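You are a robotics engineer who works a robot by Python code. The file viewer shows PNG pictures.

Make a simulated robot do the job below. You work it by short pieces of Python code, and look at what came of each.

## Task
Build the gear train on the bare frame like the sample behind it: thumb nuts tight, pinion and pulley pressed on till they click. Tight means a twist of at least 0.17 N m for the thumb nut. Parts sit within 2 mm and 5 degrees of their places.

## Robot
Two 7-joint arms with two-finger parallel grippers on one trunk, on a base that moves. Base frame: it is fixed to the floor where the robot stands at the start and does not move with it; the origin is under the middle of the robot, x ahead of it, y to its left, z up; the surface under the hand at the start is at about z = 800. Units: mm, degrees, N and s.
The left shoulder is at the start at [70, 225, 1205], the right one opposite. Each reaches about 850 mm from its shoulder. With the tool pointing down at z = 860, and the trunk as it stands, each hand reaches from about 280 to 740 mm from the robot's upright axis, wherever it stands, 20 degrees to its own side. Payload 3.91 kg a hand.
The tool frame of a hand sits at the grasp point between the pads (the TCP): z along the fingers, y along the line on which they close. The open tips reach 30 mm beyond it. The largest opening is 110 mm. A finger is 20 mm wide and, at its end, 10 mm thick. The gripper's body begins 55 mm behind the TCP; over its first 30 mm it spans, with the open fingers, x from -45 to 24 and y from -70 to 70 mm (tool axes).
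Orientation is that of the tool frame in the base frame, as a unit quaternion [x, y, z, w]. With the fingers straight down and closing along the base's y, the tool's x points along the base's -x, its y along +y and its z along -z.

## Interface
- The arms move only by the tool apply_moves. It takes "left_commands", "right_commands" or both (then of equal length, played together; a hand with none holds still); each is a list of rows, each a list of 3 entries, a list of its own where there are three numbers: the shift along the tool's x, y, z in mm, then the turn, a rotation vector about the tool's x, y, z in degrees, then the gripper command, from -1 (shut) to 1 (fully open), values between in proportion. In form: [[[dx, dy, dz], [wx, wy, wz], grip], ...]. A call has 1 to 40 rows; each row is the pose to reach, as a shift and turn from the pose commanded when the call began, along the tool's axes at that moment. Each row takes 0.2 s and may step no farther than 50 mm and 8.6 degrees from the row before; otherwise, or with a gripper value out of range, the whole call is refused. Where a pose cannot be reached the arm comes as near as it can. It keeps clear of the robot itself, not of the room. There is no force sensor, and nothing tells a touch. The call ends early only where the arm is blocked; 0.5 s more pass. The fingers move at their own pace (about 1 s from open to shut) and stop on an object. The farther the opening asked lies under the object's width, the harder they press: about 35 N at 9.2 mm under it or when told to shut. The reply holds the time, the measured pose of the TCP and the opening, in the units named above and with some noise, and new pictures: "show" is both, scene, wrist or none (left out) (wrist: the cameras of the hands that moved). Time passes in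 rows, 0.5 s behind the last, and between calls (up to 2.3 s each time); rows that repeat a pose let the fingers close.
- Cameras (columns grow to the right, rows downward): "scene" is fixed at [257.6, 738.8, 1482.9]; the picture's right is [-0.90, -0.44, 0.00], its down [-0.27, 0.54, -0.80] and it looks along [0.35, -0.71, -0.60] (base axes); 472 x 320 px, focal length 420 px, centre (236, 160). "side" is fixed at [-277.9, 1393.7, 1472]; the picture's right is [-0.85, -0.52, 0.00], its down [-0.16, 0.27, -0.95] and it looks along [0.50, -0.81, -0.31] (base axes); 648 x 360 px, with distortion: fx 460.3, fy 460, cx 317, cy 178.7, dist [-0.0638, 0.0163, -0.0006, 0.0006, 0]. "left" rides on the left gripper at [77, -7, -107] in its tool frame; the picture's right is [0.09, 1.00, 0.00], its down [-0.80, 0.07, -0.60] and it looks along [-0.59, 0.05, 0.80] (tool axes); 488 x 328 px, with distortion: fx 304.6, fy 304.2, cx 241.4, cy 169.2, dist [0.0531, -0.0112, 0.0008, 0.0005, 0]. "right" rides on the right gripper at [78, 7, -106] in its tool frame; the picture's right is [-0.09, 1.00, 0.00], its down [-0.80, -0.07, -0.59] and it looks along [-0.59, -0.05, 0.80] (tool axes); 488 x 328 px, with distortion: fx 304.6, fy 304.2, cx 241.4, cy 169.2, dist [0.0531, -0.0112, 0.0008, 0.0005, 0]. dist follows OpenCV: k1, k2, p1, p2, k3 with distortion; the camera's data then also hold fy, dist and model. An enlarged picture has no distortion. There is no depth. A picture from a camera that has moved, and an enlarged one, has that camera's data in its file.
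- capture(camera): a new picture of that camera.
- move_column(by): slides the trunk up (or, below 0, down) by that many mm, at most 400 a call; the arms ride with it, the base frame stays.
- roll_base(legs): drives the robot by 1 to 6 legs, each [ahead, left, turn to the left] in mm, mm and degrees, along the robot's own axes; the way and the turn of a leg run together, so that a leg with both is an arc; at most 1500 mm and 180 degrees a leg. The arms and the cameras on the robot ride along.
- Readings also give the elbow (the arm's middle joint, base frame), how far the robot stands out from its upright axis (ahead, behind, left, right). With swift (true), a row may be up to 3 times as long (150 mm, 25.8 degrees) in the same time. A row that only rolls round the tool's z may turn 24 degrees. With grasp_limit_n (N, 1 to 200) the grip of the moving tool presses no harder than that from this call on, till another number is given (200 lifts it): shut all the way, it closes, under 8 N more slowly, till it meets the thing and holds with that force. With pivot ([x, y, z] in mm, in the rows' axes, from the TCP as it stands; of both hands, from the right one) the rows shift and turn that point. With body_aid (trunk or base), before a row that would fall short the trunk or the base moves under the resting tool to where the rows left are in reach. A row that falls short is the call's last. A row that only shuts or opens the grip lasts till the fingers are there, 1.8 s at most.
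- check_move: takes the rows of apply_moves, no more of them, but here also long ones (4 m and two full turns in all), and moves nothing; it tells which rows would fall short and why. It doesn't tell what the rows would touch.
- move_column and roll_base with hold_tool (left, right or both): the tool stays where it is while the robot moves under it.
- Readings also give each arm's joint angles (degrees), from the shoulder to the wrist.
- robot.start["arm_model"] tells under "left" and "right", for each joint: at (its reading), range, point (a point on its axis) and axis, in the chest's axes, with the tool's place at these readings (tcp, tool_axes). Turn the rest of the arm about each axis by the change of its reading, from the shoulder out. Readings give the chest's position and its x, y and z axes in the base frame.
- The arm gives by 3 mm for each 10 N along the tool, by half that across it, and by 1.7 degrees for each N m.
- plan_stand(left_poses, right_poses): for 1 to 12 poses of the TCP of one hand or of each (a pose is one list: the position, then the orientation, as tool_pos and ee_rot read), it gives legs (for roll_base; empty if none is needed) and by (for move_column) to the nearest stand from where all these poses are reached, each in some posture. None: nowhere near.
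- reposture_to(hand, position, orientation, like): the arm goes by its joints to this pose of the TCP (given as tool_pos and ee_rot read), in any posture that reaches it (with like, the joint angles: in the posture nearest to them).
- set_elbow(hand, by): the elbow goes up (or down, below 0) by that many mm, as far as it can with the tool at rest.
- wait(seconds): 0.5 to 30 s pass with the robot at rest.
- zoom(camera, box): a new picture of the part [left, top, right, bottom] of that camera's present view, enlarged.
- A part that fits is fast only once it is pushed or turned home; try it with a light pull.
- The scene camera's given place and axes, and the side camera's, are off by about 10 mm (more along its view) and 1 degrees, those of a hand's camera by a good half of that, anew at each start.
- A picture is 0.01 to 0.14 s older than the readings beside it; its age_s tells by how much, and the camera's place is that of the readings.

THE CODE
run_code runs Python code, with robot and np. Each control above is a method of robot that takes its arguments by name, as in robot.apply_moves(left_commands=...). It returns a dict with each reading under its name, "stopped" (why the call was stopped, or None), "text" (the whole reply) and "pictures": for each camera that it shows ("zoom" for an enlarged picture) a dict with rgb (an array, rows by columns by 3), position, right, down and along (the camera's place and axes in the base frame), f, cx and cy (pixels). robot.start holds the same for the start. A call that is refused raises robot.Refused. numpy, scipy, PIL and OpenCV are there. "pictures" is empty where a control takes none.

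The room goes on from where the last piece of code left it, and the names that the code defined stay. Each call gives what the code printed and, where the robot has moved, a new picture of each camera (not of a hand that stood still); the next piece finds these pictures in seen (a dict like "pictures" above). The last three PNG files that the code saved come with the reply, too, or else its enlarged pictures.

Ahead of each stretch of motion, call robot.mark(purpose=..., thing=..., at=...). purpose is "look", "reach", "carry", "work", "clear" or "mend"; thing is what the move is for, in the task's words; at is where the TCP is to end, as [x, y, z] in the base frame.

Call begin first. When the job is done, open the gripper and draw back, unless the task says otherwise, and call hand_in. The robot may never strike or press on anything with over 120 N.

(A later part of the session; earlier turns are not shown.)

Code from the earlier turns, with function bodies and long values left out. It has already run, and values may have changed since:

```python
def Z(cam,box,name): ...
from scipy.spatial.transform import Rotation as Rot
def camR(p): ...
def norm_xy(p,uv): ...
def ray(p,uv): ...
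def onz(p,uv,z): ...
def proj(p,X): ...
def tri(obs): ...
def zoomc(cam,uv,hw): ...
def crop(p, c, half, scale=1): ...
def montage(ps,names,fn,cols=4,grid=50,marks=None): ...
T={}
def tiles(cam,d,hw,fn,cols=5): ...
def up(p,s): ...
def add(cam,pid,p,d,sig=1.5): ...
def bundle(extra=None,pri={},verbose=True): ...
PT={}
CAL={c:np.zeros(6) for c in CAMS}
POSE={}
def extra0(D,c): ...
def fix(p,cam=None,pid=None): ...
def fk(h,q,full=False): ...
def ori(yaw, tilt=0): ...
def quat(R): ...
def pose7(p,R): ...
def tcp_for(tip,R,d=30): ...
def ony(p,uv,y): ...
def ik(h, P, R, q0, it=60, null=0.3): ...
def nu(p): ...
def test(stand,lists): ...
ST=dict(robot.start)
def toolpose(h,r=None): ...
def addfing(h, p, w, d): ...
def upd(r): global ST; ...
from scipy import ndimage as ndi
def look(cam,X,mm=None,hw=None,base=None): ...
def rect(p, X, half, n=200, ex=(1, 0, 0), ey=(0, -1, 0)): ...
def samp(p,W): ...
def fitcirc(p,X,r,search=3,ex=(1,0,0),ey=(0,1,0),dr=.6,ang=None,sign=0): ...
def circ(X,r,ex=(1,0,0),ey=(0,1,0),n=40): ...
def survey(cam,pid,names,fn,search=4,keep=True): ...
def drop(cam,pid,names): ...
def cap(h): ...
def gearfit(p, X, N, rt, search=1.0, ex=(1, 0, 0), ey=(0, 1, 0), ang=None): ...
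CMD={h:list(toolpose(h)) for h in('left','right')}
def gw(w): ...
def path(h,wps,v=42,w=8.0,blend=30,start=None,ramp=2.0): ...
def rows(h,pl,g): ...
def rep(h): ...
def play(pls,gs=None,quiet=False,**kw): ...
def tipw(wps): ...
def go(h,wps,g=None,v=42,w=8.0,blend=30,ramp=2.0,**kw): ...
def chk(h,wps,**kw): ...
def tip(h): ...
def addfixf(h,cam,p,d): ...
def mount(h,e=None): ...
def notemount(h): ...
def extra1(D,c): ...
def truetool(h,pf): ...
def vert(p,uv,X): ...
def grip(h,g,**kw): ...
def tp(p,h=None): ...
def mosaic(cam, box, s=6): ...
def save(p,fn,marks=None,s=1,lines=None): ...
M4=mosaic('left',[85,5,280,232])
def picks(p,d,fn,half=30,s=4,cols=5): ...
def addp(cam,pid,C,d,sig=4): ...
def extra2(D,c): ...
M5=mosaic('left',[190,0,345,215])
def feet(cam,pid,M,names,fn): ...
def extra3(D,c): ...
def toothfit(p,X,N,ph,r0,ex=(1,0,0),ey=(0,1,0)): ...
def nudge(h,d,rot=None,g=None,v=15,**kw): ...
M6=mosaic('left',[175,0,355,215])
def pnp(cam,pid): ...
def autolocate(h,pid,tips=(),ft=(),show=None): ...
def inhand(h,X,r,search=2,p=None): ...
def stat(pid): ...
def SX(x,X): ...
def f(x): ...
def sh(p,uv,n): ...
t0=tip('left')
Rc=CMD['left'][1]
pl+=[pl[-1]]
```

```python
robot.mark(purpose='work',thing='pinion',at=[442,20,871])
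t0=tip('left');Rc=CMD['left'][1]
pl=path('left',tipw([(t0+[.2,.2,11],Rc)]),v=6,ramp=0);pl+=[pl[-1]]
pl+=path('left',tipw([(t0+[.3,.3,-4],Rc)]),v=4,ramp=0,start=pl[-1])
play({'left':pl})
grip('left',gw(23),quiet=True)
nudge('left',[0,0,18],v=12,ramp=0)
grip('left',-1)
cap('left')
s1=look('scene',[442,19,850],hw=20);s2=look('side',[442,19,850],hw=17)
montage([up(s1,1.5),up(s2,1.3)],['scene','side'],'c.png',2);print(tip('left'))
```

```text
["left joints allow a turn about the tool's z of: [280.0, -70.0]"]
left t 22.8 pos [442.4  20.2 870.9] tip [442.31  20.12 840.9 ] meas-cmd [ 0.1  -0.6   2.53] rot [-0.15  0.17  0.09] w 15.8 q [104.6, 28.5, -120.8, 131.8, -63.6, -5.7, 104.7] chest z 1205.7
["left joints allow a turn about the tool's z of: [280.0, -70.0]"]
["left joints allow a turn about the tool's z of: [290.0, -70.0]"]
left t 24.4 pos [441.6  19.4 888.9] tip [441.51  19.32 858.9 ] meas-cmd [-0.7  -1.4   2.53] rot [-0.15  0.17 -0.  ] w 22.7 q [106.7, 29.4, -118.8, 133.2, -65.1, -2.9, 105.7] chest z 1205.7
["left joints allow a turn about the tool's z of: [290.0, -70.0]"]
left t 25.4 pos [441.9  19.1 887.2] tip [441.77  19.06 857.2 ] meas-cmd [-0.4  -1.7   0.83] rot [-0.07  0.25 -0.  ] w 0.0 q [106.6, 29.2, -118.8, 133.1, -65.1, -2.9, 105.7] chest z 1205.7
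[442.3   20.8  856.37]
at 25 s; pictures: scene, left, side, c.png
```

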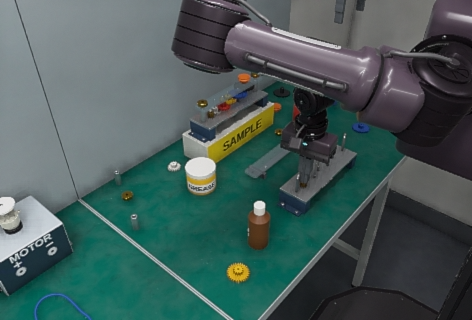

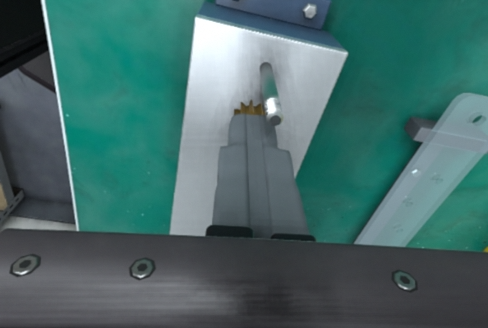

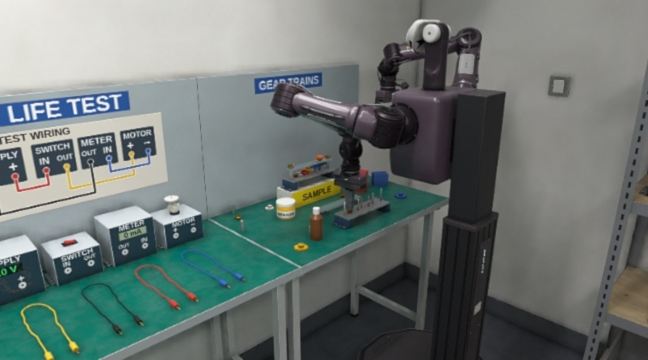

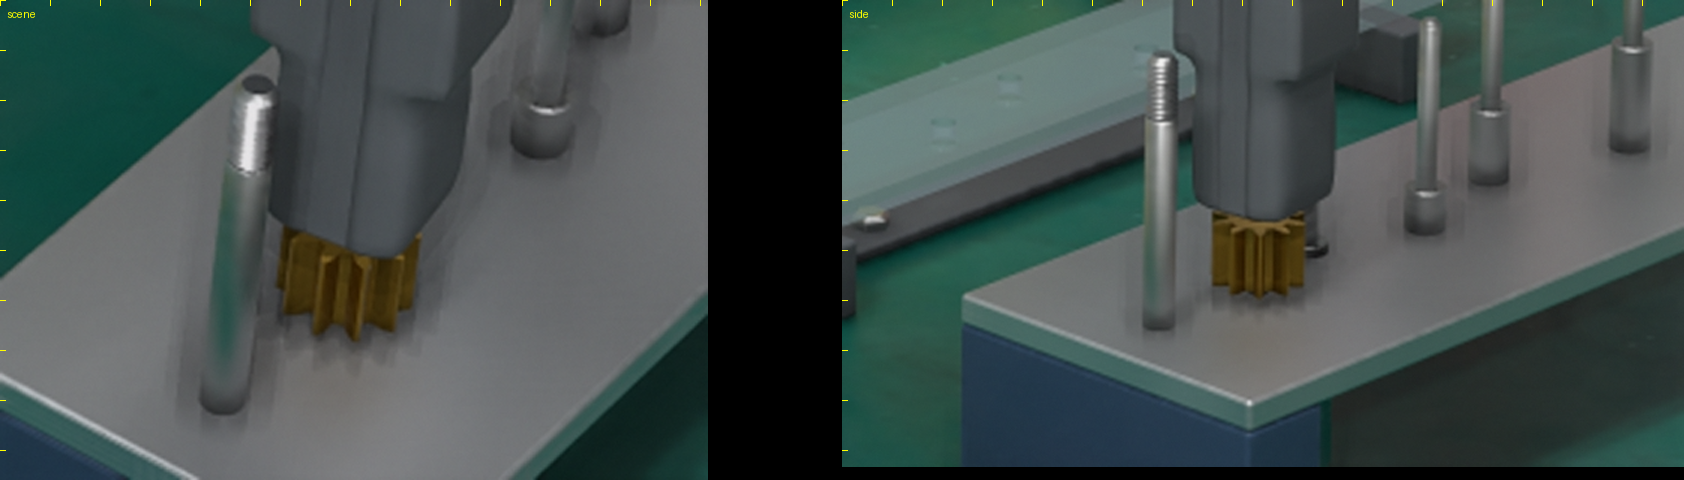

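```python
s2a=s2
nudge('left',[0,0,-21],v=5,ramp=0)
s2=look('side',[442,19,850],hw=17);s1=look('scene',[442,19,850],hw=20)
montage([crop(s2a,(320,195),60,4),crop(s2,(320,195),60,4),crop(s1,(236,190),80,3)],['before','pressed','scene'],'c.png',3,20)
```

```text
["left joints allow a turn about the tool's z of: [280.0, -70.0]"]
left t 26.9 pos [441.2  19.9 884.6] tip [441.28  19.81 854.6 ] meas-cmd [-1.1  -0.9  19.23] rot [-0.17 -0.15 -0.08] w 0.0 q [106.4, 29.0, -120.3, 132.3, -63.8, -3.8, 104.6] chest z 1206.7
at 27 s; pictures: scene, left, side, c.png
```

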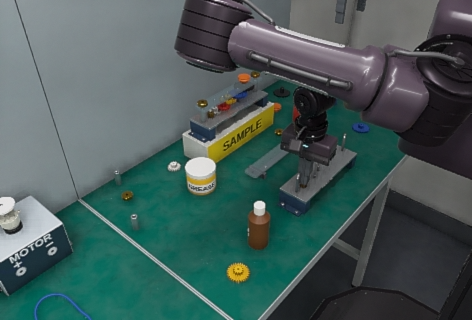

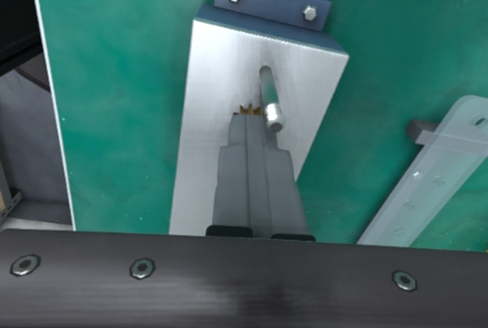

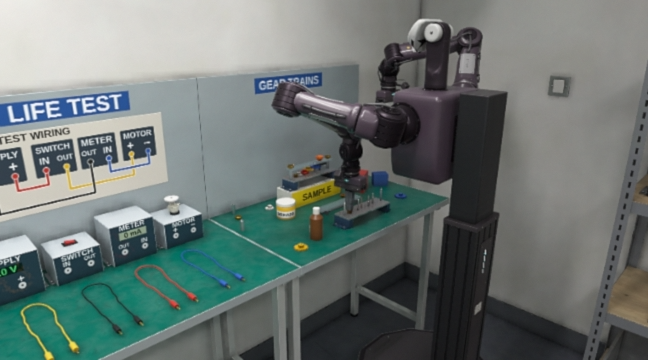

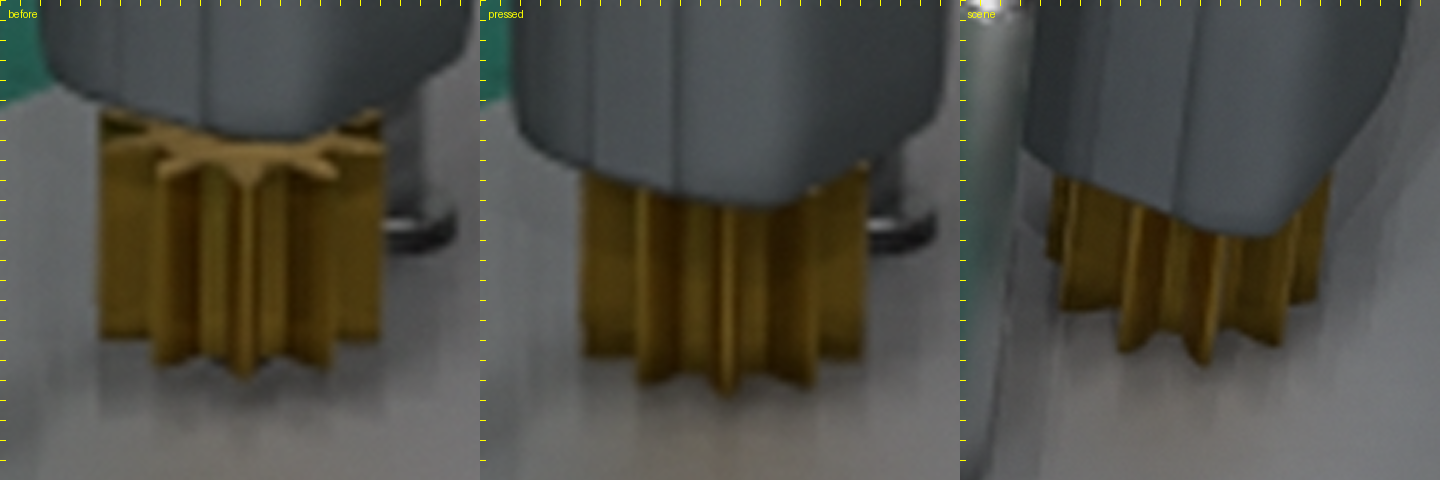

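```python
s2b=s2
pl=path('left',tipw([(tip('left')+[0,0,21],CMD['left'][1])]),v=10,ramp=0)
play({'left':pl+[pl[-1]]},{'left':[-1]*len(pl)+[gw(24)]})
s2=look('side',[442,19,850],hw=17)
cap('left');p=look('left',PT['p0'])
montage([crop(s2a,(320,195),60,4),crop(s2,(320,195),60,4),p],['before','released','hand'],'c.png',3,20)
```

```text
["left joints allow a turn about the tool's z of: [280.0, -70.0]"]
left t 28.1 pos [441.7  21.4 885.8] tip [441.79  21.57 855.8 ] meas-cmd [-0.6   0.6  -0.57] rot [ 0.32 -0.18  0.09] w 24.1 q [106.9, 29.1, -119.5, 133.4, -64.8, -3.4, 105.9] chest z 1206.7
at 28 s; pictures: scene, left, side, c.png
```

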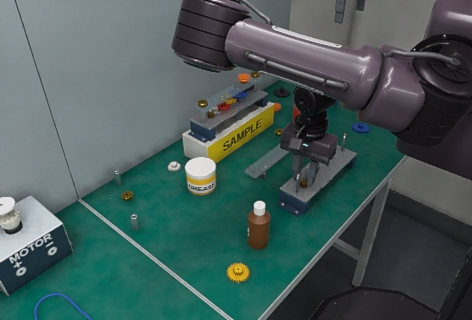

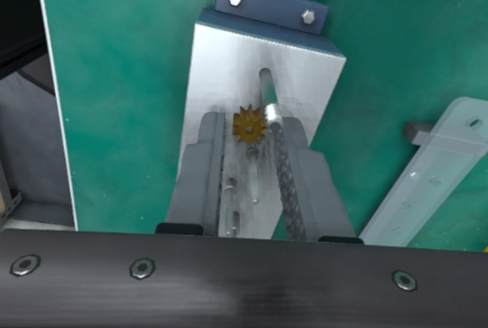

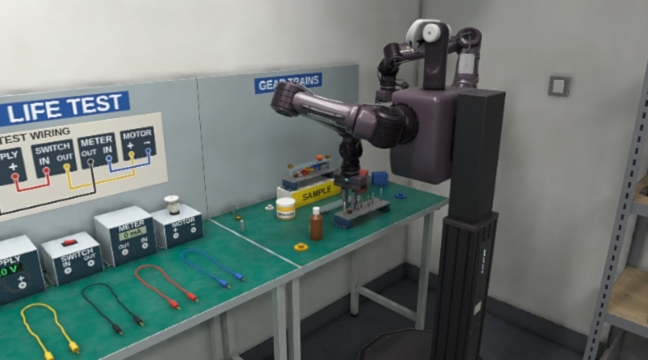

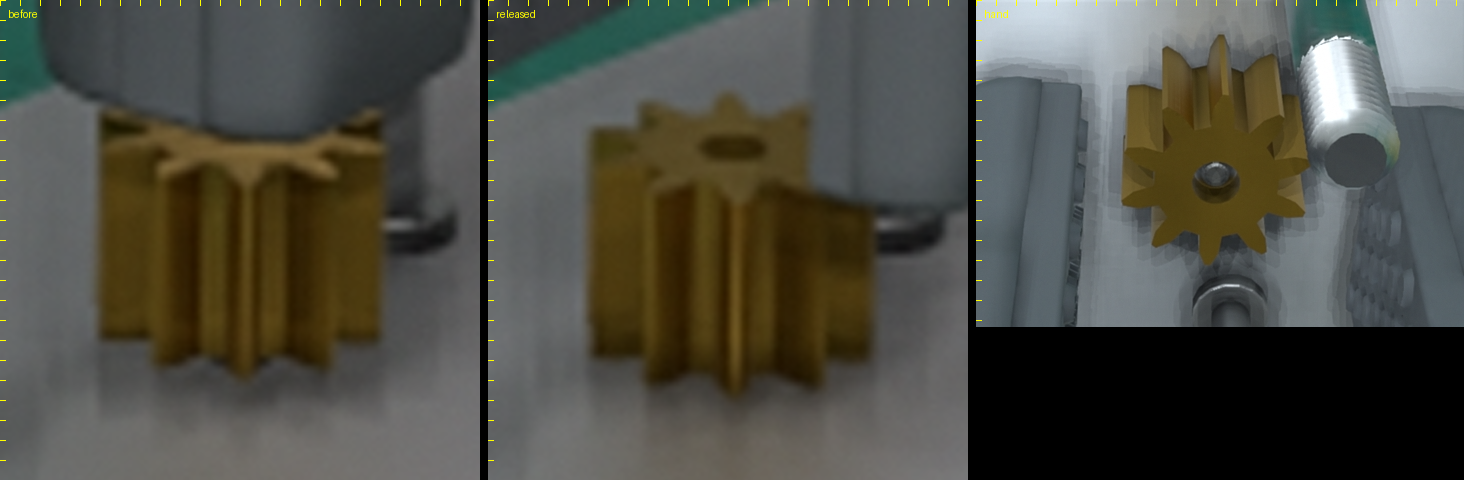

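```python
Pt,Rt=autolocate('left',12,['studL'],['studL']);tt=Pt+30*Rt[:,2];print(tt)
d=np.r_[PT['p0'][:2]-tt[:2],844-tt[2]-1.5];print(d)
nudge('left',d,v=8,ramp=0)
grip('left',-1)
cap('left');pa=look('left',PT['p0']);s2c=look('side',[442,19,850],hw=17)
nudge('left',[0,0,5.5],v=3,ramp=0)
cap('left');pb=look('left',PT['p0']);s2=look('side',[442,19,850],hw=17)
montage([crop(s2c,(320,195),60,4),crop(s2,(320,195),60,4),pa,pb],['gripped','pulled','gripped','pulled'],'c.png',2,20)
```

```text
studL [-0.43 -0.94  0.  ] r 1.99 q 0.019
studL_f [-0.51 -0.94  0.  ] r 3.04 q 0.018
pnp [ 0.05  0.04  0.01  0.39 -0.71 -0.2 ] +- [0.09 0.09 0.1  0.22 0.22 0.53] {'studL': [-0.1, -0.0], 'studL_f': [0.2, -0.2]}
[442.57  21.66 856.85]
[ -0.42  -1.74 -14.35]
["left joints allow a turn about the tool's z of: [280.0, -70.0]"]
left t 28.9 pos [440.8  19.5 872.4] tip [440.89  19.58 842.4 ] meas-cmd [-1.07  0.43  0.38] rot [ 0.15 -0.17  0.09] w 24.1 q [104.6, 27.9, -120.7, 131.8, -63.8, -5.8, 105.3] chest z 1206.8
["left joints allow a turn about the tool's z of: [280.0, -70.0]"]
left t 29.9 pos [441.8  17.7 872.5] tip [441.89  17.87 842.5 ] meas-cmd [-0.07 -1.37  0.48] rot [ 0.32 -0.18  0.09] w 16.0 q [104.7, 27.9, -120.6, 131.8, -63.9, -5.7, 105.3] chest z 1206.8
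["left joints allow a turn about the tool's z of: [280.0, -70.0]"]
left t 30.6 pos [440.7  19.2 878.7] tip [440.83  19.32 848.7 ] meas-cmd [-1.17  0.13  1.18] rot [ 0.23 -0.26 -0.  ] w 16.0 q [105.3, 28.1, -120.0, 132.4, -64.5, -4.9, 105.8] chest z 1206.8
at 31 s; pictures: scene, left, side, c.png
```

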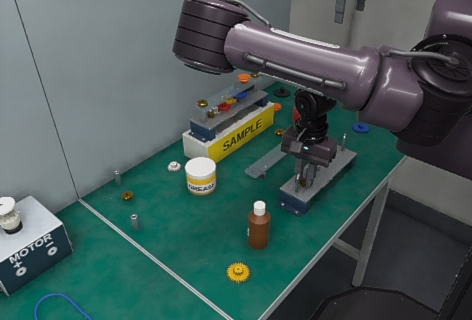

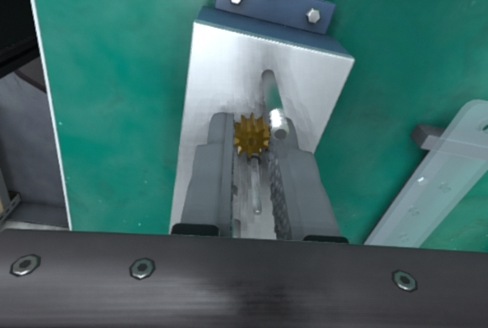

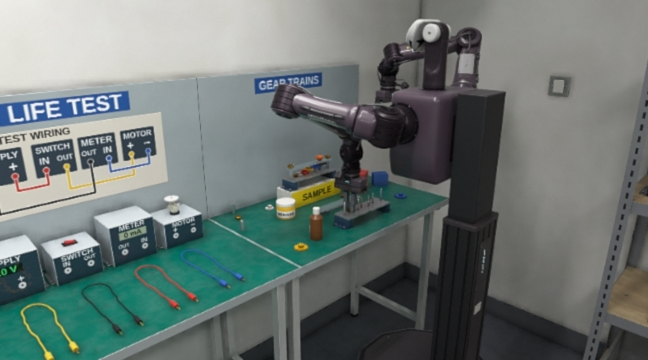

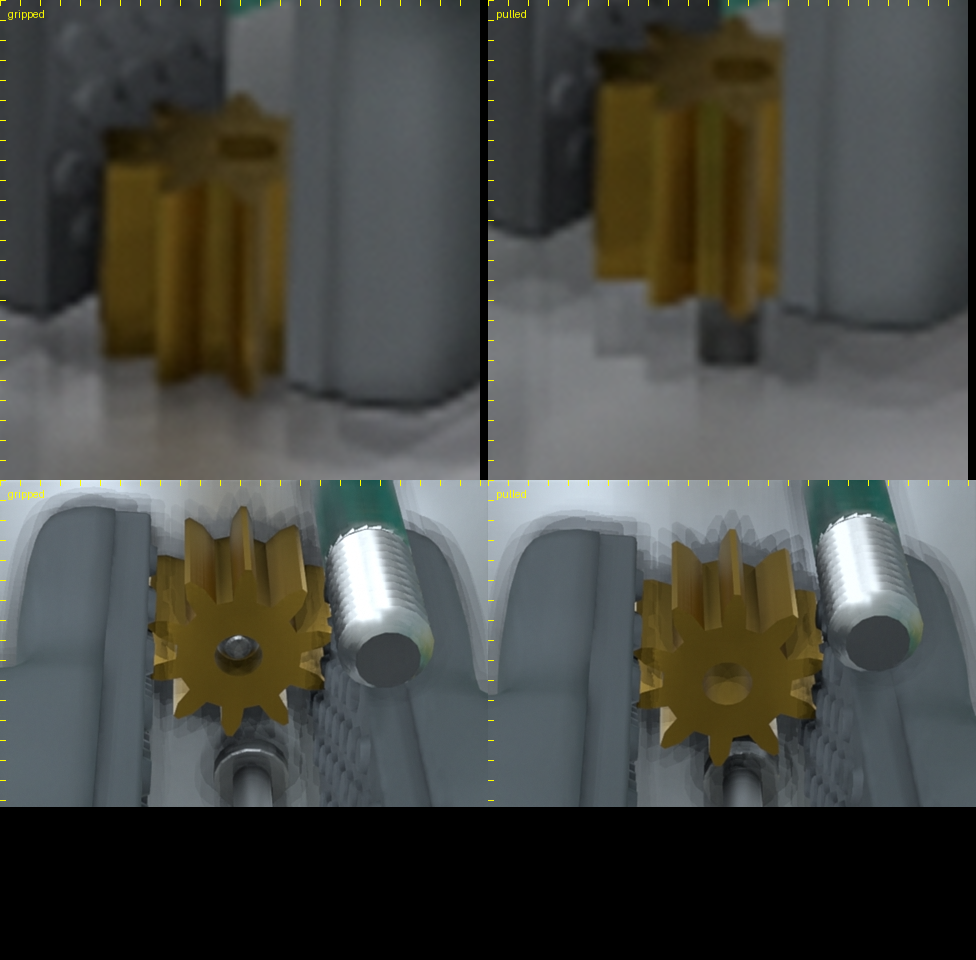

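```python
def holez(p,n,z0,r=2.15):
    # height of a hole that lies on the axis of pin n, from a fixed camera
    pf=fix(p);X=np.r_[PT[n][:2],z0];best=None
    for dz in np.arange(-3,3.1,1.):
        Xc,rr,q=fitcirc(pf,X+[0,0,dz],r,1.2,dr=.6,sign=1)
        uv=proj(pf,Xc)[0];c=samp(pf,circ(Xc,r+1.2)).mean()-samp(pf,circ(Xc,r*.4)).mean()
        if best is None or c>best[0]:best=(c,vert(pf,uv,X)[2]-PT['A'][2])
    return round(best[1],2)
print('home',vert(fix(s2c),(321.4,171.6),PT['p0'])[2]-PT['A'][2],holez(s2c,'p0',852),'pulled',holez(s2,'p0',857))
HOLD=np.array([-.4,0,21.])
(X0,r,q),p=inhand('left',HOLD,2.15);print(X0,r,q,tip('left'))
robot.mark(purpose='work',thing='pinion',at=[442,20,872])
t0=tip('left');Rc=CMD['left'][1]
pl=path('left',tipw([(t0+[0,.2,9.5],Rc)]),v=6,ramp=0);pl+=[pl[-1]]
pl+=path('left',tipw([(t0+[.1,.4,-10.5],Rc)]),v=4,ramp=0,start=pl[-1])
play({'left':pl})
def st2():
    cap('left');(X,r,q),p=inhand('left',HOLD,2.15);s=look('side',[442,19,850],hw=17)
    print('cmd',tip('left'),'in hand',X,r,q,'height',holez(s,'p0',852));montage([crop(s,(320,195),60,4),p],['side','hand'],'c.png',2,20)
st2()
```

```text
home 13.79997247977144 13.83 pulled 18.82
[ 0.21  0.08 21.  ] 2.2036497695841115 0.019207355077696997 [441.87  19.07 847.52]
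["left joints allow a turn about the tool's z of: [280.0, -70.0]"]
left t 32.6 pos [440.9  20.7 873.1] tip [441.03  20.82 843.1 ] meas-cmd [-1.07  1.23  6.08] rot [ 0.23 -0.26  0.09] w 16.0 q [104.2, 27.9, -120.2, 131.5, -64.4, -5.8, 105.1] chest z 1206.6
cmd [441.97  19.47 837.02] in hand [ 0.25  0.08 21.  ] 2.1436376704532627 0.09595894477262715 height 13.8
at 33 s; pictures: scene, left, side, c.png
```

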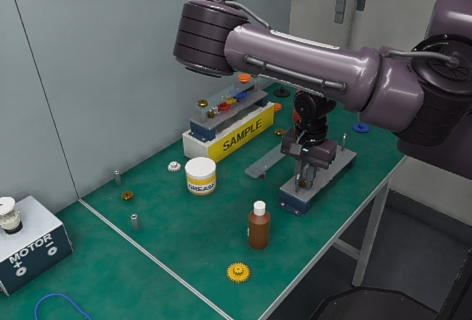

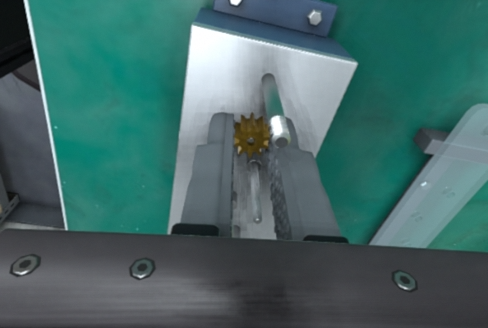

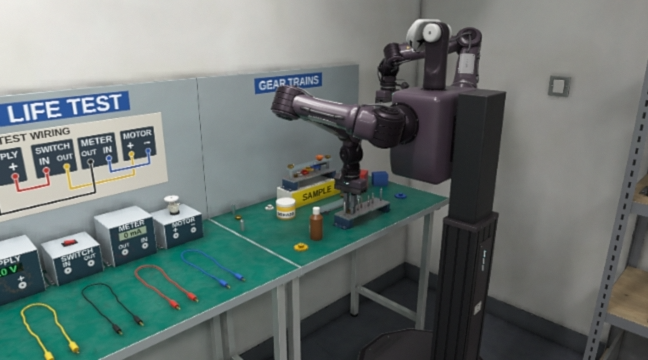

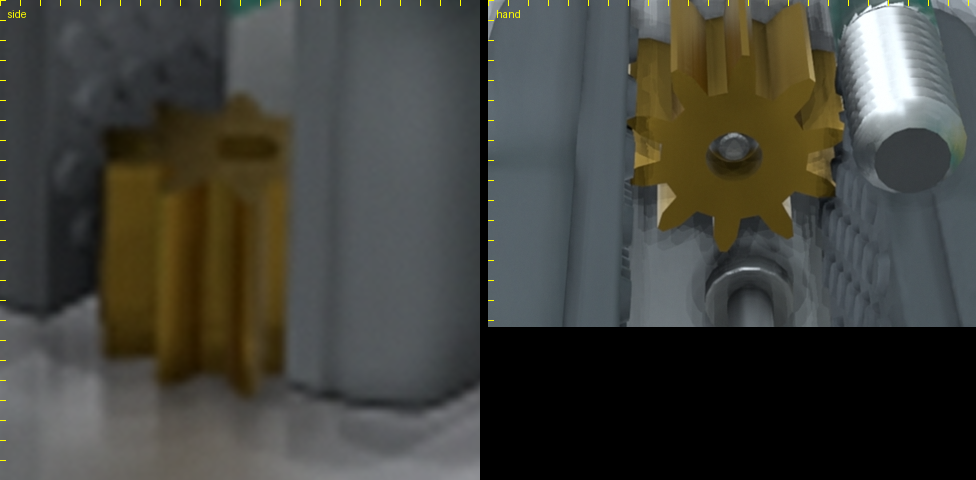

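```python
nudge('left',[0,0,843.8-tip('left')[2]],v=3,ramp=0)
st2()
```

```text
["left joints allow a turn about the tool's z of: [280.0, -70.0]"]
left t 33.4 pos [441.   20.7 873.1] tip [441.01  20.87 843.1 ] meas-cmd [-0.97  1.23 -0.7 ] rot [ 0.32 -0.02  0.09] w 16.0 q [104.3, 28.2, -120.2, 131.7, -64.4, -5.6, 105.1] chest z 1205.9
cmd [441.97  19.47 843.8 ] in hand [ 0.24  0.07 21.  ] 2.158505691612792 0.06515480195414863 height 13.85
at 33 s; pictures: scene, side, c.png
```

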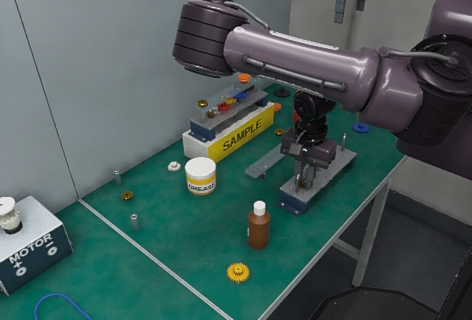

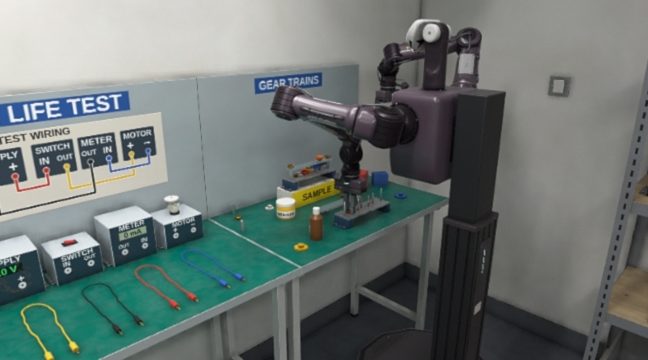

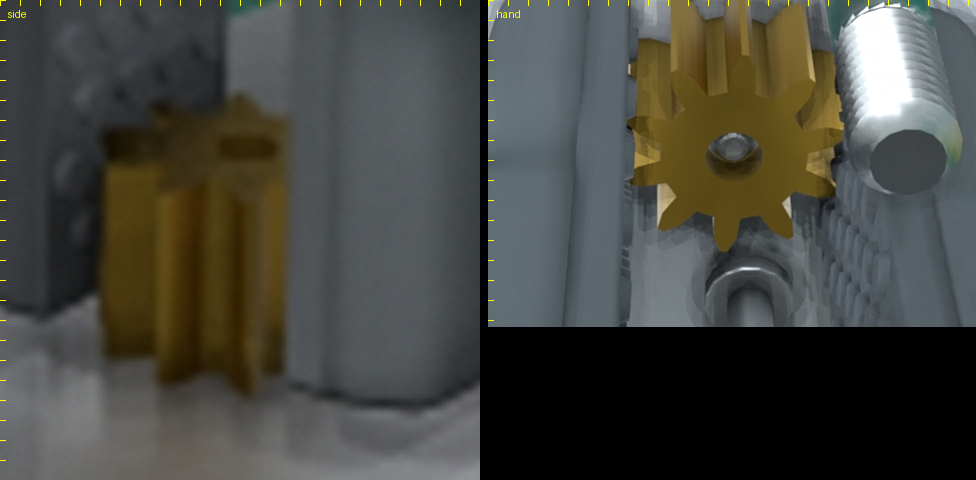

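```python
def teeth(p,X,rr,Ns,ex=(1,0,0),ey=(0,1,0),ang=None,ref=None):
    ex=np.array(ex,float);ey=np.array(ey,float);th=np.radians(np.arange(0,360,.5) if ang is None else ang);D=np.cos(th)[:,None]*ex+np.sin(th)[:,None]*ey
    v=samp(p,np.array(X)+rr*D);c=samp(p,np.array(X)+(ref or rr-3)*D)
    w=np.exp(-(np.linalg.norm(v-c,axis=1)/25)**2)
    zs=[((w-w.mean())*np.exp(1j*N*th)).mean() for N in Ns];i=int(np.argmax(np.abs(zs)))
    return Ns[i],round(np.degrees(np.angle(zs[i]))/Ns[i],2),round(abs(zs[i]),2)
ims=[]
for n,p,R_ in [('white',fix(T['left',2,'white'],'left',2),16.5),('red',fix(T['right',2,'red'],'right',2),19.5),('yellow',fix(T['scene','yellow'],'scene'),22.5),('black',fix(T['right',2,'black'],'right',2),28.5)]:
    X=PT[n];print(n,X,'small',teeth(p,X,7.6,[10],ref=4.5),'big',[teeth(p,np.r_[X[:2],z],R_-1.3,list(range(16,42))) for z in(805,806)])
    ims.append(dict(rgb=rect(p,np.r_[X[:2],805.5],32,400)))
montage(ims,['white','red','yellow','black'],'a.png',4)
for a_,b_ in zip(['studL','p0','p1','p2','p3','p4','p5'],['p0','p1','p2','p3','p4','p5','studR']):
    d=PT[b_]-PT[a_];print(a_,b_,round(np.hypot(*d[:2]),2),round(np.degrees(np.arctan2(d[1],d[0])),1))
chk('left',[((442,20,905),ori(-96)),((640,70,915),ori(-96)),((777,56,900),ori(-96)),((777,56,807),ori(-96))])
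```

```text
white [777.45  56.1  813.68] small (10, np.float64(-14.43), np.float64(0.23)) big [(20, np.float64(3.95), np.float64(0.16)), (20, np.float64(4.59), np.float64(0.12))]
red [ 722.52 -356.85  813.65] small (10, np.float64(-10.12), np.float64(0.24)) big [(24, np.float64(4.78), np.float64(0.17)), (25, np.float64(-2.77), np.float64(0.14))]
yellow [480.59 278.81 813.65] small (10, np.float64(-7.85), np.float64(0.0)) big [(28, np.float64(1.6), np.float64(0.12)), (29, np.float64(5.33), np.float64(0.12))]
black [ 673.62 -432.28  823.84] small (10, np.float64(-14.6), np.float64(0.01)) big [(36, np.float64(-3.14), np.float64(0.24)), (36, np.float64(-3.15), np.float64(0.22))]
studL p0 25.11 -108.8
p0 p1 22.71 -85.9
p1 p2 25.56 -122.0
p2 p3 28.65 -87.9
p3 p4 33.16 -118.0
p4 p5 33.51 -92.3
p5 studR 44.42 -108.4
14 every row is in reach
at 33 s; pictures: scene, side, a.png
```

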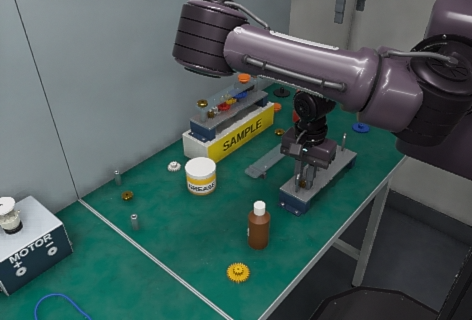

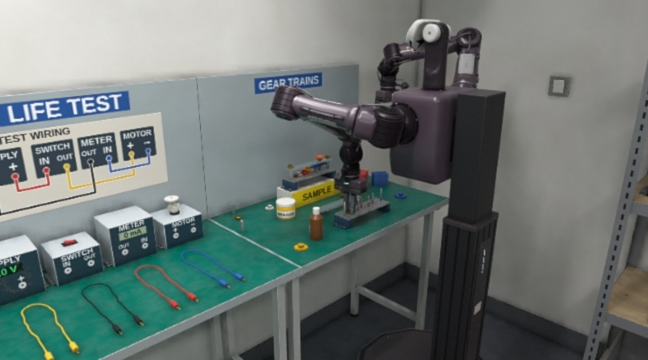

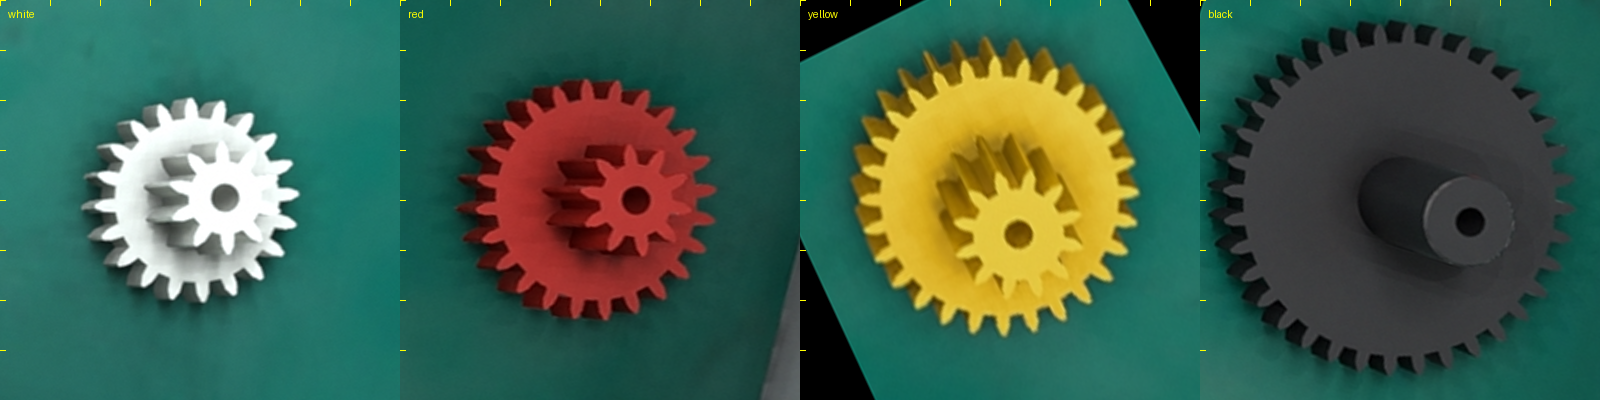

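```python
robot.mark(purpose='clear',thing='pinion',at=[442,20,935])
play({'left':[(CMD['left'][0]+[0,0,-1.3],CMD['left'][1])]},{'left':gw(25)},quiet=True)
robot.mark(purpose='reach',thing='white gear',at=[777,56,875])
t0=tip('left')
pl=path('left',tipw([(t0+[0,0,70],ori(-96)),((640,70,925),ori(-90)),((775,57,900),ori(-86.4)),((777.4,56.1,842),ori(-86.4))]),blend=35)
play({'left':pl},{'left':[gw(25)]*4+[gw(32)]*(len(pl)-4)})
cap('left');print(notemount('left'))
survey('left',13,['white'],'a.png')
```

```text
["left joints allow a turn about the tool's z of: [280.0, -70.0]"]
["left joints allow a turn about the tool's z of: [240.0, -130.0]"]
left t 37.7 pos [775.   54.8 872.9] tip [774.96  54.84 842.9 ] meas-cmd [-2.4 -1.3  0.9] rot [0.08 0.08 0.05] w 31.9 q [99.1, 18.0, -127.1, 57.6, -64.3, 25.1, 58.3] chest z 1202.6
[  76.49   -6.1  -108.08]
white [777.71  54.29 813.68] d [ 0.26 -1.82  0.  ] r 2.27 q 0.001
at 38 s; pictures: scene, left, side, a.png
```

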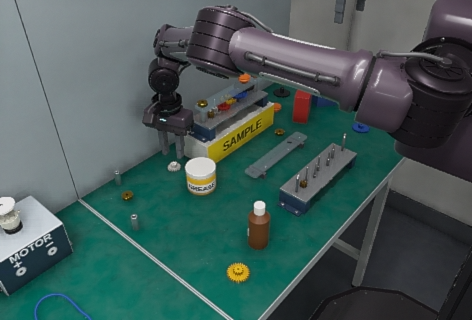

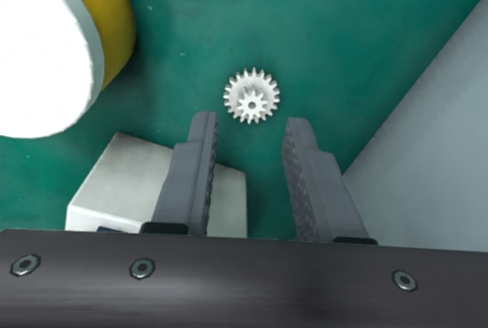

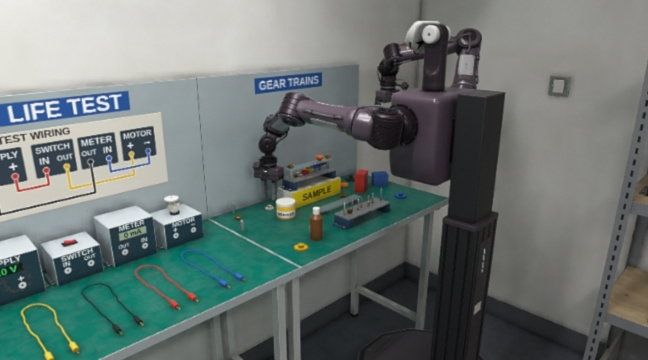

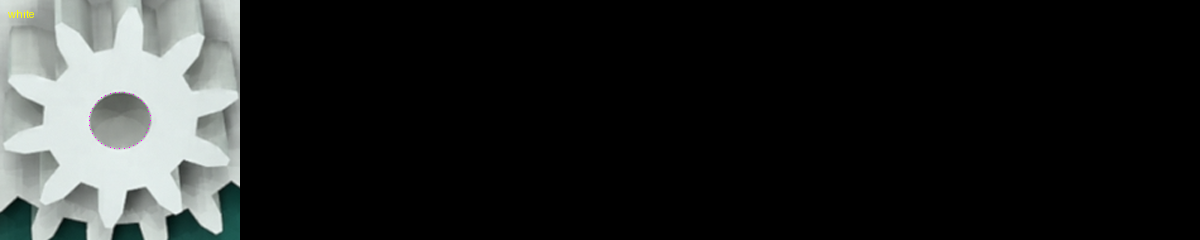

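```python
def ztool(pt,X,N,r0,ex=(1,0,0),ey=(0,1,0)):
    # place of a toothed face from its known root radius
    for it in range(2):
        n,ph,a=teeth(pt,X,r0+1.7,[N],ref=r0-1.0,ex=ex,ey=ey)
        X2,r,res=toothfit(pt,X,N,ph+180/N,r0,ex,ey)
        o=np.array(pt['position']);X=o+(X2-o)*r0/r
    return X,ph,res
bundle(extra3,verbose=False);print(PT['white'],POSE['left',13],CAL['left'])
p=look('left',PT['white'],hw=41);pf=fix(p,'left',13)
X,ph,res=ztool(pf,PT['white'],10,5.7);print(X,ph,res)
for z in(804.5,805.5,806.5):
    n,pb,a=teeth(pf,np.r_[X[:2],z],15,[20],ref=12);print(z,pb,a,toothfit(pf,np.r_[X[:2],z],20,pb+9,13.2)[:2])
Pt,Rt=truetool('left',pf);print(Pt,Pt-CMD['left'][0],np.degrees(Rot.from_matrix(Rt@CMD['left'][1].T).as_rotvec()))
save(pf,'a.png',s=2,lines=np.vstack([circ(X,5.7),circ(X-[0,0,9],13.2),circ(X-[0,0,14],13.2)]))
```

```text
[777.45  55.47 813.55] [ 0.06 -0.   -0.   -0.   -0.72 -0.13] [-0.35 -0.23  0.58 -3.6  -2.35  8.43]
[777.47  55.56 813.77] -14.35 [ 0.   -0.   -0.   -0.   -0.    0.02  0.   -0.02 -0.02  0.08]
804.5 3.53 0.17 (array([777.48,  55.45, 804.5 ]), np.float64(13.187958518809832))
805.5 3.48 0.15 (array([777.39,  55.88, 805.5 ]), np.float64(13.108578519242883))
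806.5 3.45 0.11 (array([777.29,  56.28, 806.5 ]), np.float64(13.040281131905497))
[776.07  54.6  873.18] [-1.33 -1.5   1.18] [0.06 0.11 0.07]
at 38 s; pictures: a.png
```

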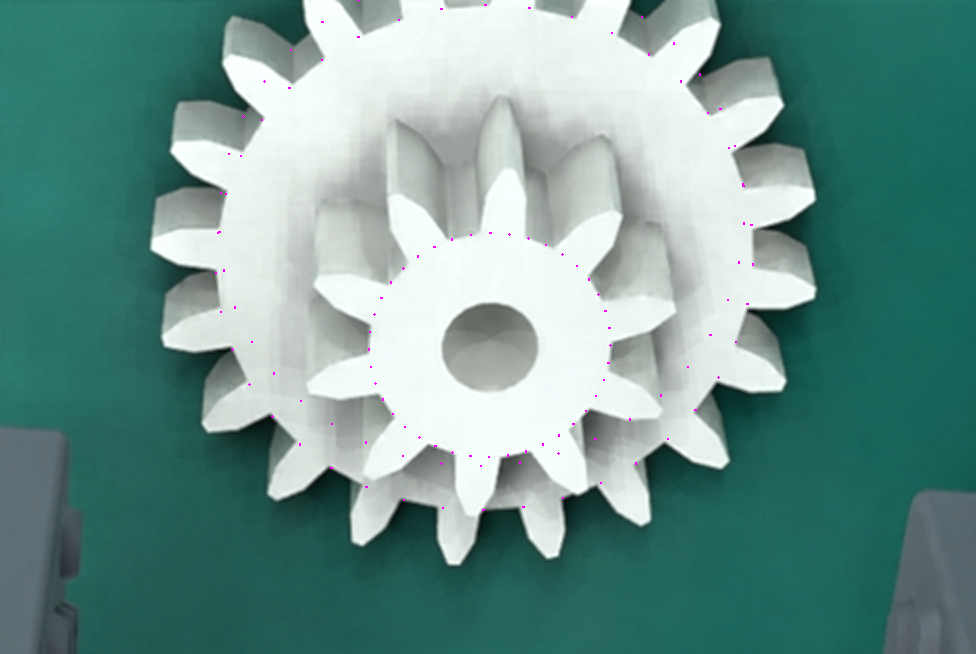

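```python
d=np.r_[X[:2],806.6]-(Pt+30*Rt[:,2]);t0=tip('left')
robot.mark(purpose='reach',thing='white gear',at=(t0+d+[0,0,30]).tolist())
go('left',[(t0+d*[1,1,.45],ori(-86.4)),(t0+d,ori(-86.4))],g=gw(27),v=18,blend=8,ramp=1)
grip('left',-1)
cap('left')
def held(h,N=10,r0=5.7,X=(0,0,23),ex=(1,0,0),ey=(0,1,0),rh=2.25):
    p=zoomc(h,proj(tp(seen[h],h),X)[0],48);pt=tp(p,h)
    X,r,q=fitcirc(pt,X,rh,2.5,ex,ey);X,ph,res=ztool(pt,X,N,r0,ex,ey);X2,r,q=fitcirc(pt,X,rh,0,ex,ey)
    print('held',X,'hole',X2,round(r,3),'phase',ph,res);return X,ph,pt
HOLD,ph,pt=held('left');save(pt,'a.png',s=2)
```

```text
["left joints allow a turn about the tool's z of: [240.0, -140.0]"]
left t 39.1 pos [777.7  56.2 834.6] tip [777.53  56.28 804.6 ] meas-cmd [-1.16 -0.83 -0.82] rot [0.15 0.33 0.05] w 26.9 q [93.0, 16.6, -125.5, 52.3, -63.2, 22.8, 55.9] chest z 1205.0
["left joints allow a turn about the tool's z of: [240.0, -140.0]"]
left t 40.3 pos [777.4  56.3 834.9] tip [777.36  56.09 804.9 ] meas-cmd [-1.46 -0.73 -0.52] rot [-0.41  0.07  0.05] w 15.7 q [93.2, 17.3, -125.1, 53.1, -62.8, 22.4, 56.1] chest z 1204.8
held [-0.51 -0.   22.84] hole [-0.52 -0.01 22.84] 2.276 phase -0.57 [-0.02  0.02 -0.    0.2  -0.02  0.   -0.01  0.03  0.01 -0.01]
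at 40 s; pictures: scene, left, side, a.png
```

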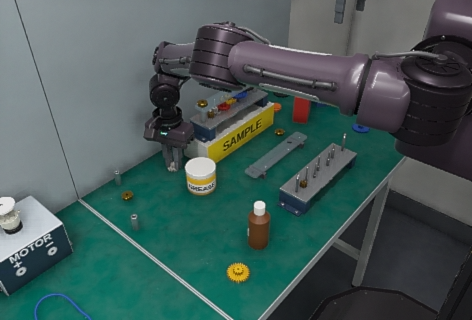

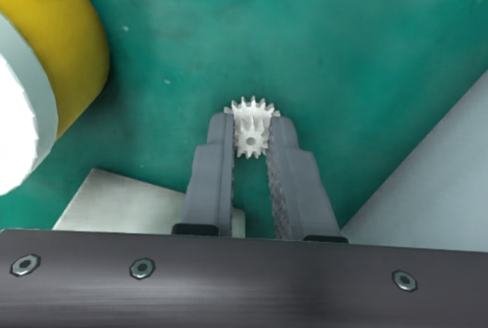

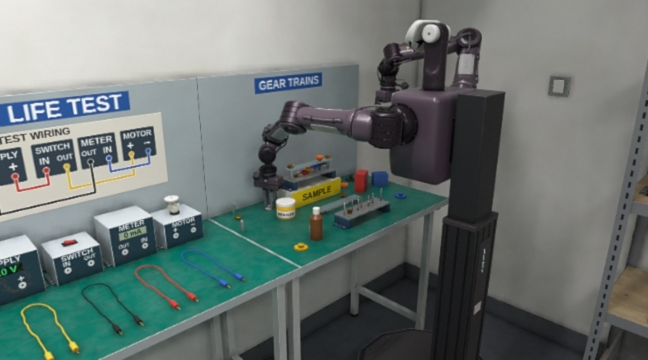

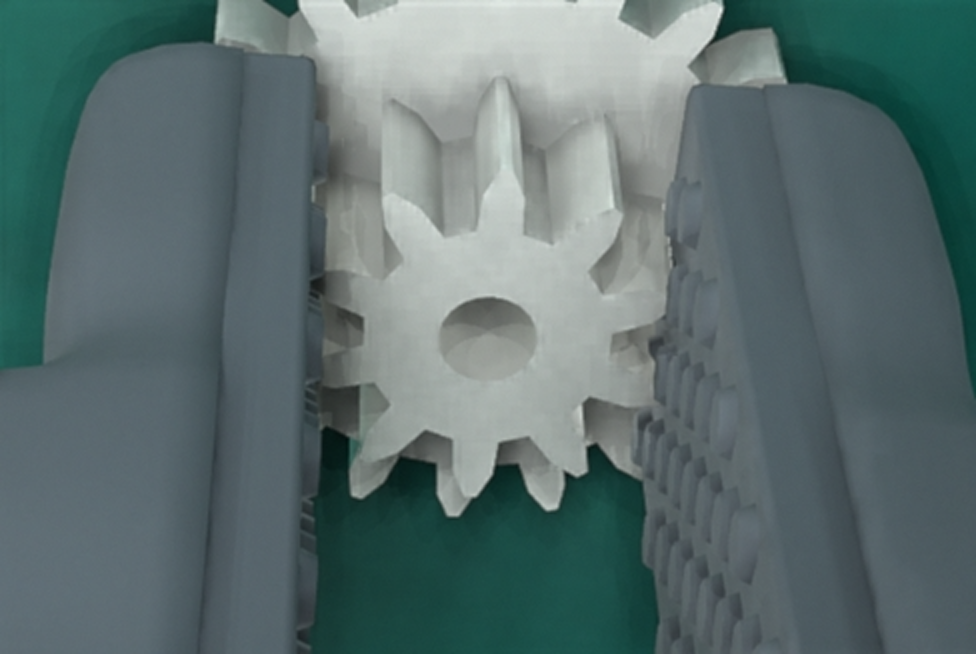

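```python
def above(n,Rh,hold,ztop): 
    # tip position that puts the held point on the axis of n at height ztop
    return np.r_[PT[n][:2],ztop]-Rh@(np.array(hold)-[0,0,30])
Rh=ori(-90.5);tg=above('p1',Rh,HOLD,880.3+14+7)-[.3,0,.8]
robot.mark(purpose='carry',thing='white gear',at=(tg+[0,0,30]).tolist())
t0=tip('left')
go('left',[(t0+[-3,2,85],ori(-86.4)),((640,62,925),ori(-88)),(tg+[6,2,28],Rh),(tg,Rh)],blend=30)
cap('left');print(notemount('left'))
M=mosaic('left',[170,0,350,235],5);save(fix(M),'a.png',[PT[k] for k in('studL','p0','p1','p2','p3','p4','A','B')])
```

```text
["left joints allow a turn about the tool's z of: [300.0, -60.0]"]
left t 43.3 pos [442.3  -1.1 923.3] tip [442.3  -1.1 893.3] meas-cmd [-0.63  1.08 -0.04] rot [ 0.    0.   -0.15] w 15.7 q [110.7, 26.9, -112.5, 133.5, -68.3, 4.7, 115.3] chest z 1203.5
[  78.01   -8.28 -109.2 ]
at 43 s; pictures: scene, left, side, a.png
```

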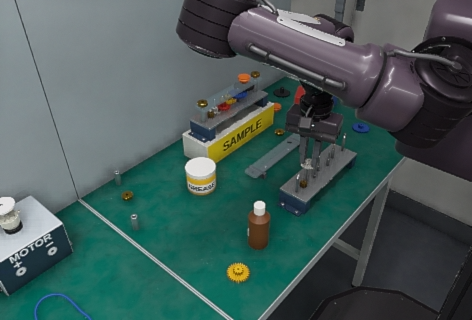

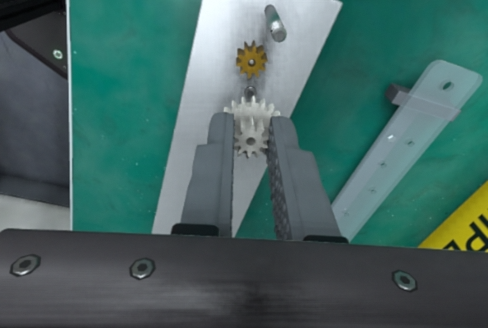

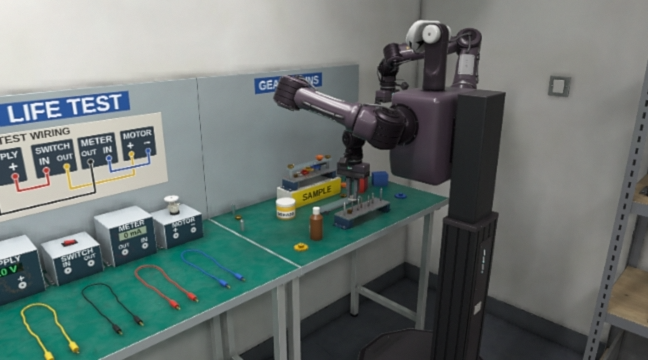

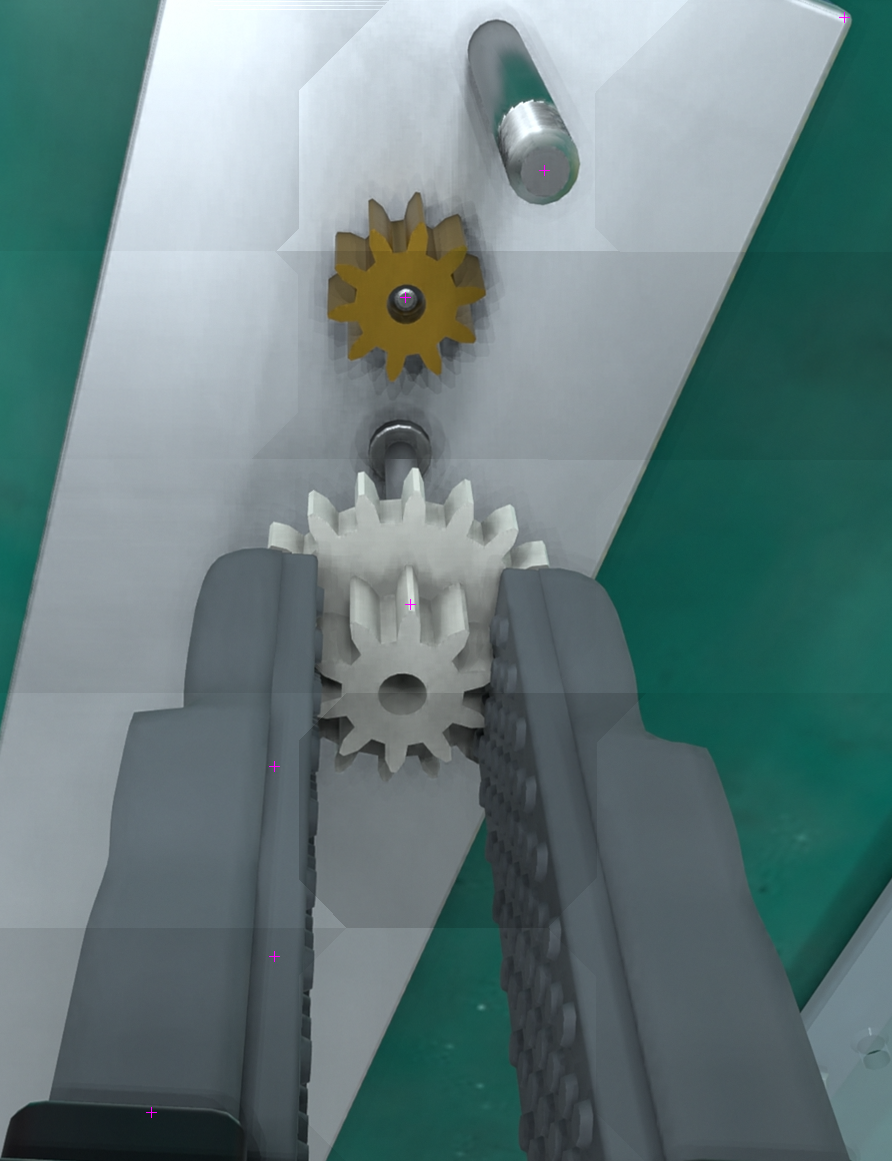

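```python
def fingermask(h,pf,W,extra_r=0):
    # True where the sight line to W passes a finger or the gripper body
    Pt,Rt=truetool(h,pf);o=Rt.T@(pf['position']-Pt);X=(W-Pt)@Rt;w=ST[h+'_gripper_width']/2
    bad=np.zeros(len(W),bool)
    for z in np.arange(-70,33,2.):
        p=o+(X-o)*((z-o[2])/(X[:,2]-o[2]))[:,None]
        if z<-52: bad|=(np.abs(p[:,0])<27)
        else: bad|=(np.abs(p[:,0])<12.5)&(np.abs(p[:,1])>w-2)&(np.abs(p[:,1])<w+(13 if z>14 else 18))
    return bad
def edgepts(p,pf,h,a,b,out,usemask=True,rng=2.5):
    t=np.linspace(.03,.97,120);W=a+t[:,None]*(b-a);uv=proj(pf,W);H_,W_=p['rgb'].shape[:2]
    ok=(uv[:,0]>35)&(uv[:,0]<W_-35)&(uv[:,1]>8)&(uv[:,1]<H_-8)&((W-pf['position'])@pf['along']>0)
    if usemask: ok&=~fingermask(h,pf,W)
    res=[];ss=np.linspace(-rng,rng,101)
    for X in W[ok]:
        v=samp(pf,X+ss[:,None]*out);g=(v[:,1]-v[:,0])/(v.sum(1)+30)
        if g[-12:].mean()<.15 or abs(g[:12].mean())>.07:continue
        gr=ndi.gaussian_filter1d(v[:,0],1.5,order=1,mode='nearest');i0=np.argmax(g>.6*g[-12:].mean())
        lo=max(0,i0-6);i=lo+np.argmin(gr[lo:i0+3]);res.append(X+ss[i]*out)
    return np.array(res).reshape(-1,3)
ax=PT['studR']-PT['studL'];ax[2]=0;ax/=np.linalg.norm(ax);an=np.array([-ax[1],ax[0],0]);print(ax,an)
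O=np.r_[PT['studL'][:2],PT['A'][2]-.6]
for nm,M_,pid in(('M4',M4,4),('M5',M5,5),('M6',M6,6),('M',M,14)):
    pf=fix(M_,'left',pid)
    for sgn in(1,-1):
        e=edgepts(M_,pf,'left',O-14*ax+sgn*35.8*an,O+222*ax+sgn*35.8*an,sgn*an)
        if len(e)>3:
            u=(e-O)@ax;n=(e-O)@an;k=np.polyfit(u,n,1);print(nm,sgn,len(e),u.min().round(),u.max().round(),'n(0)=%.2f n(100)=%.2f'%(k[1],k[1]+100*k[0]),np.std(n-np.polyval(k,u)).round(2))
```

```text
[-0.24 -0.97  0.  ] [ 0.97 -0.24  0.  ]
M4 1 36 -7.0 138.0 n(0)=36.05 n(100)=35.95 0.02
M4 -1 56 -7.0 96.0 n(0)=-36.02 n(100)=-36.29 0.06
M5 1 24 -7.0 36.0 n(0)=35.90 n(100)=35.68 0.02
M6 1 19 -7.0 27.0 n(0)=35.96 n(100)=35.60 0.02
M6 -1 40 -7.0 66.0 n(0)=-36.11 n(100)=-36.50 0.06
M 1 57 -7.0 157.0 n(0)=36.25 n(100)=36.24 0.02
M -1 40 8.0 81.0 n(0)=-36.14 n(100)=-36.26 0.06
at 43 s; pictures: none, as the robot has not moved
```

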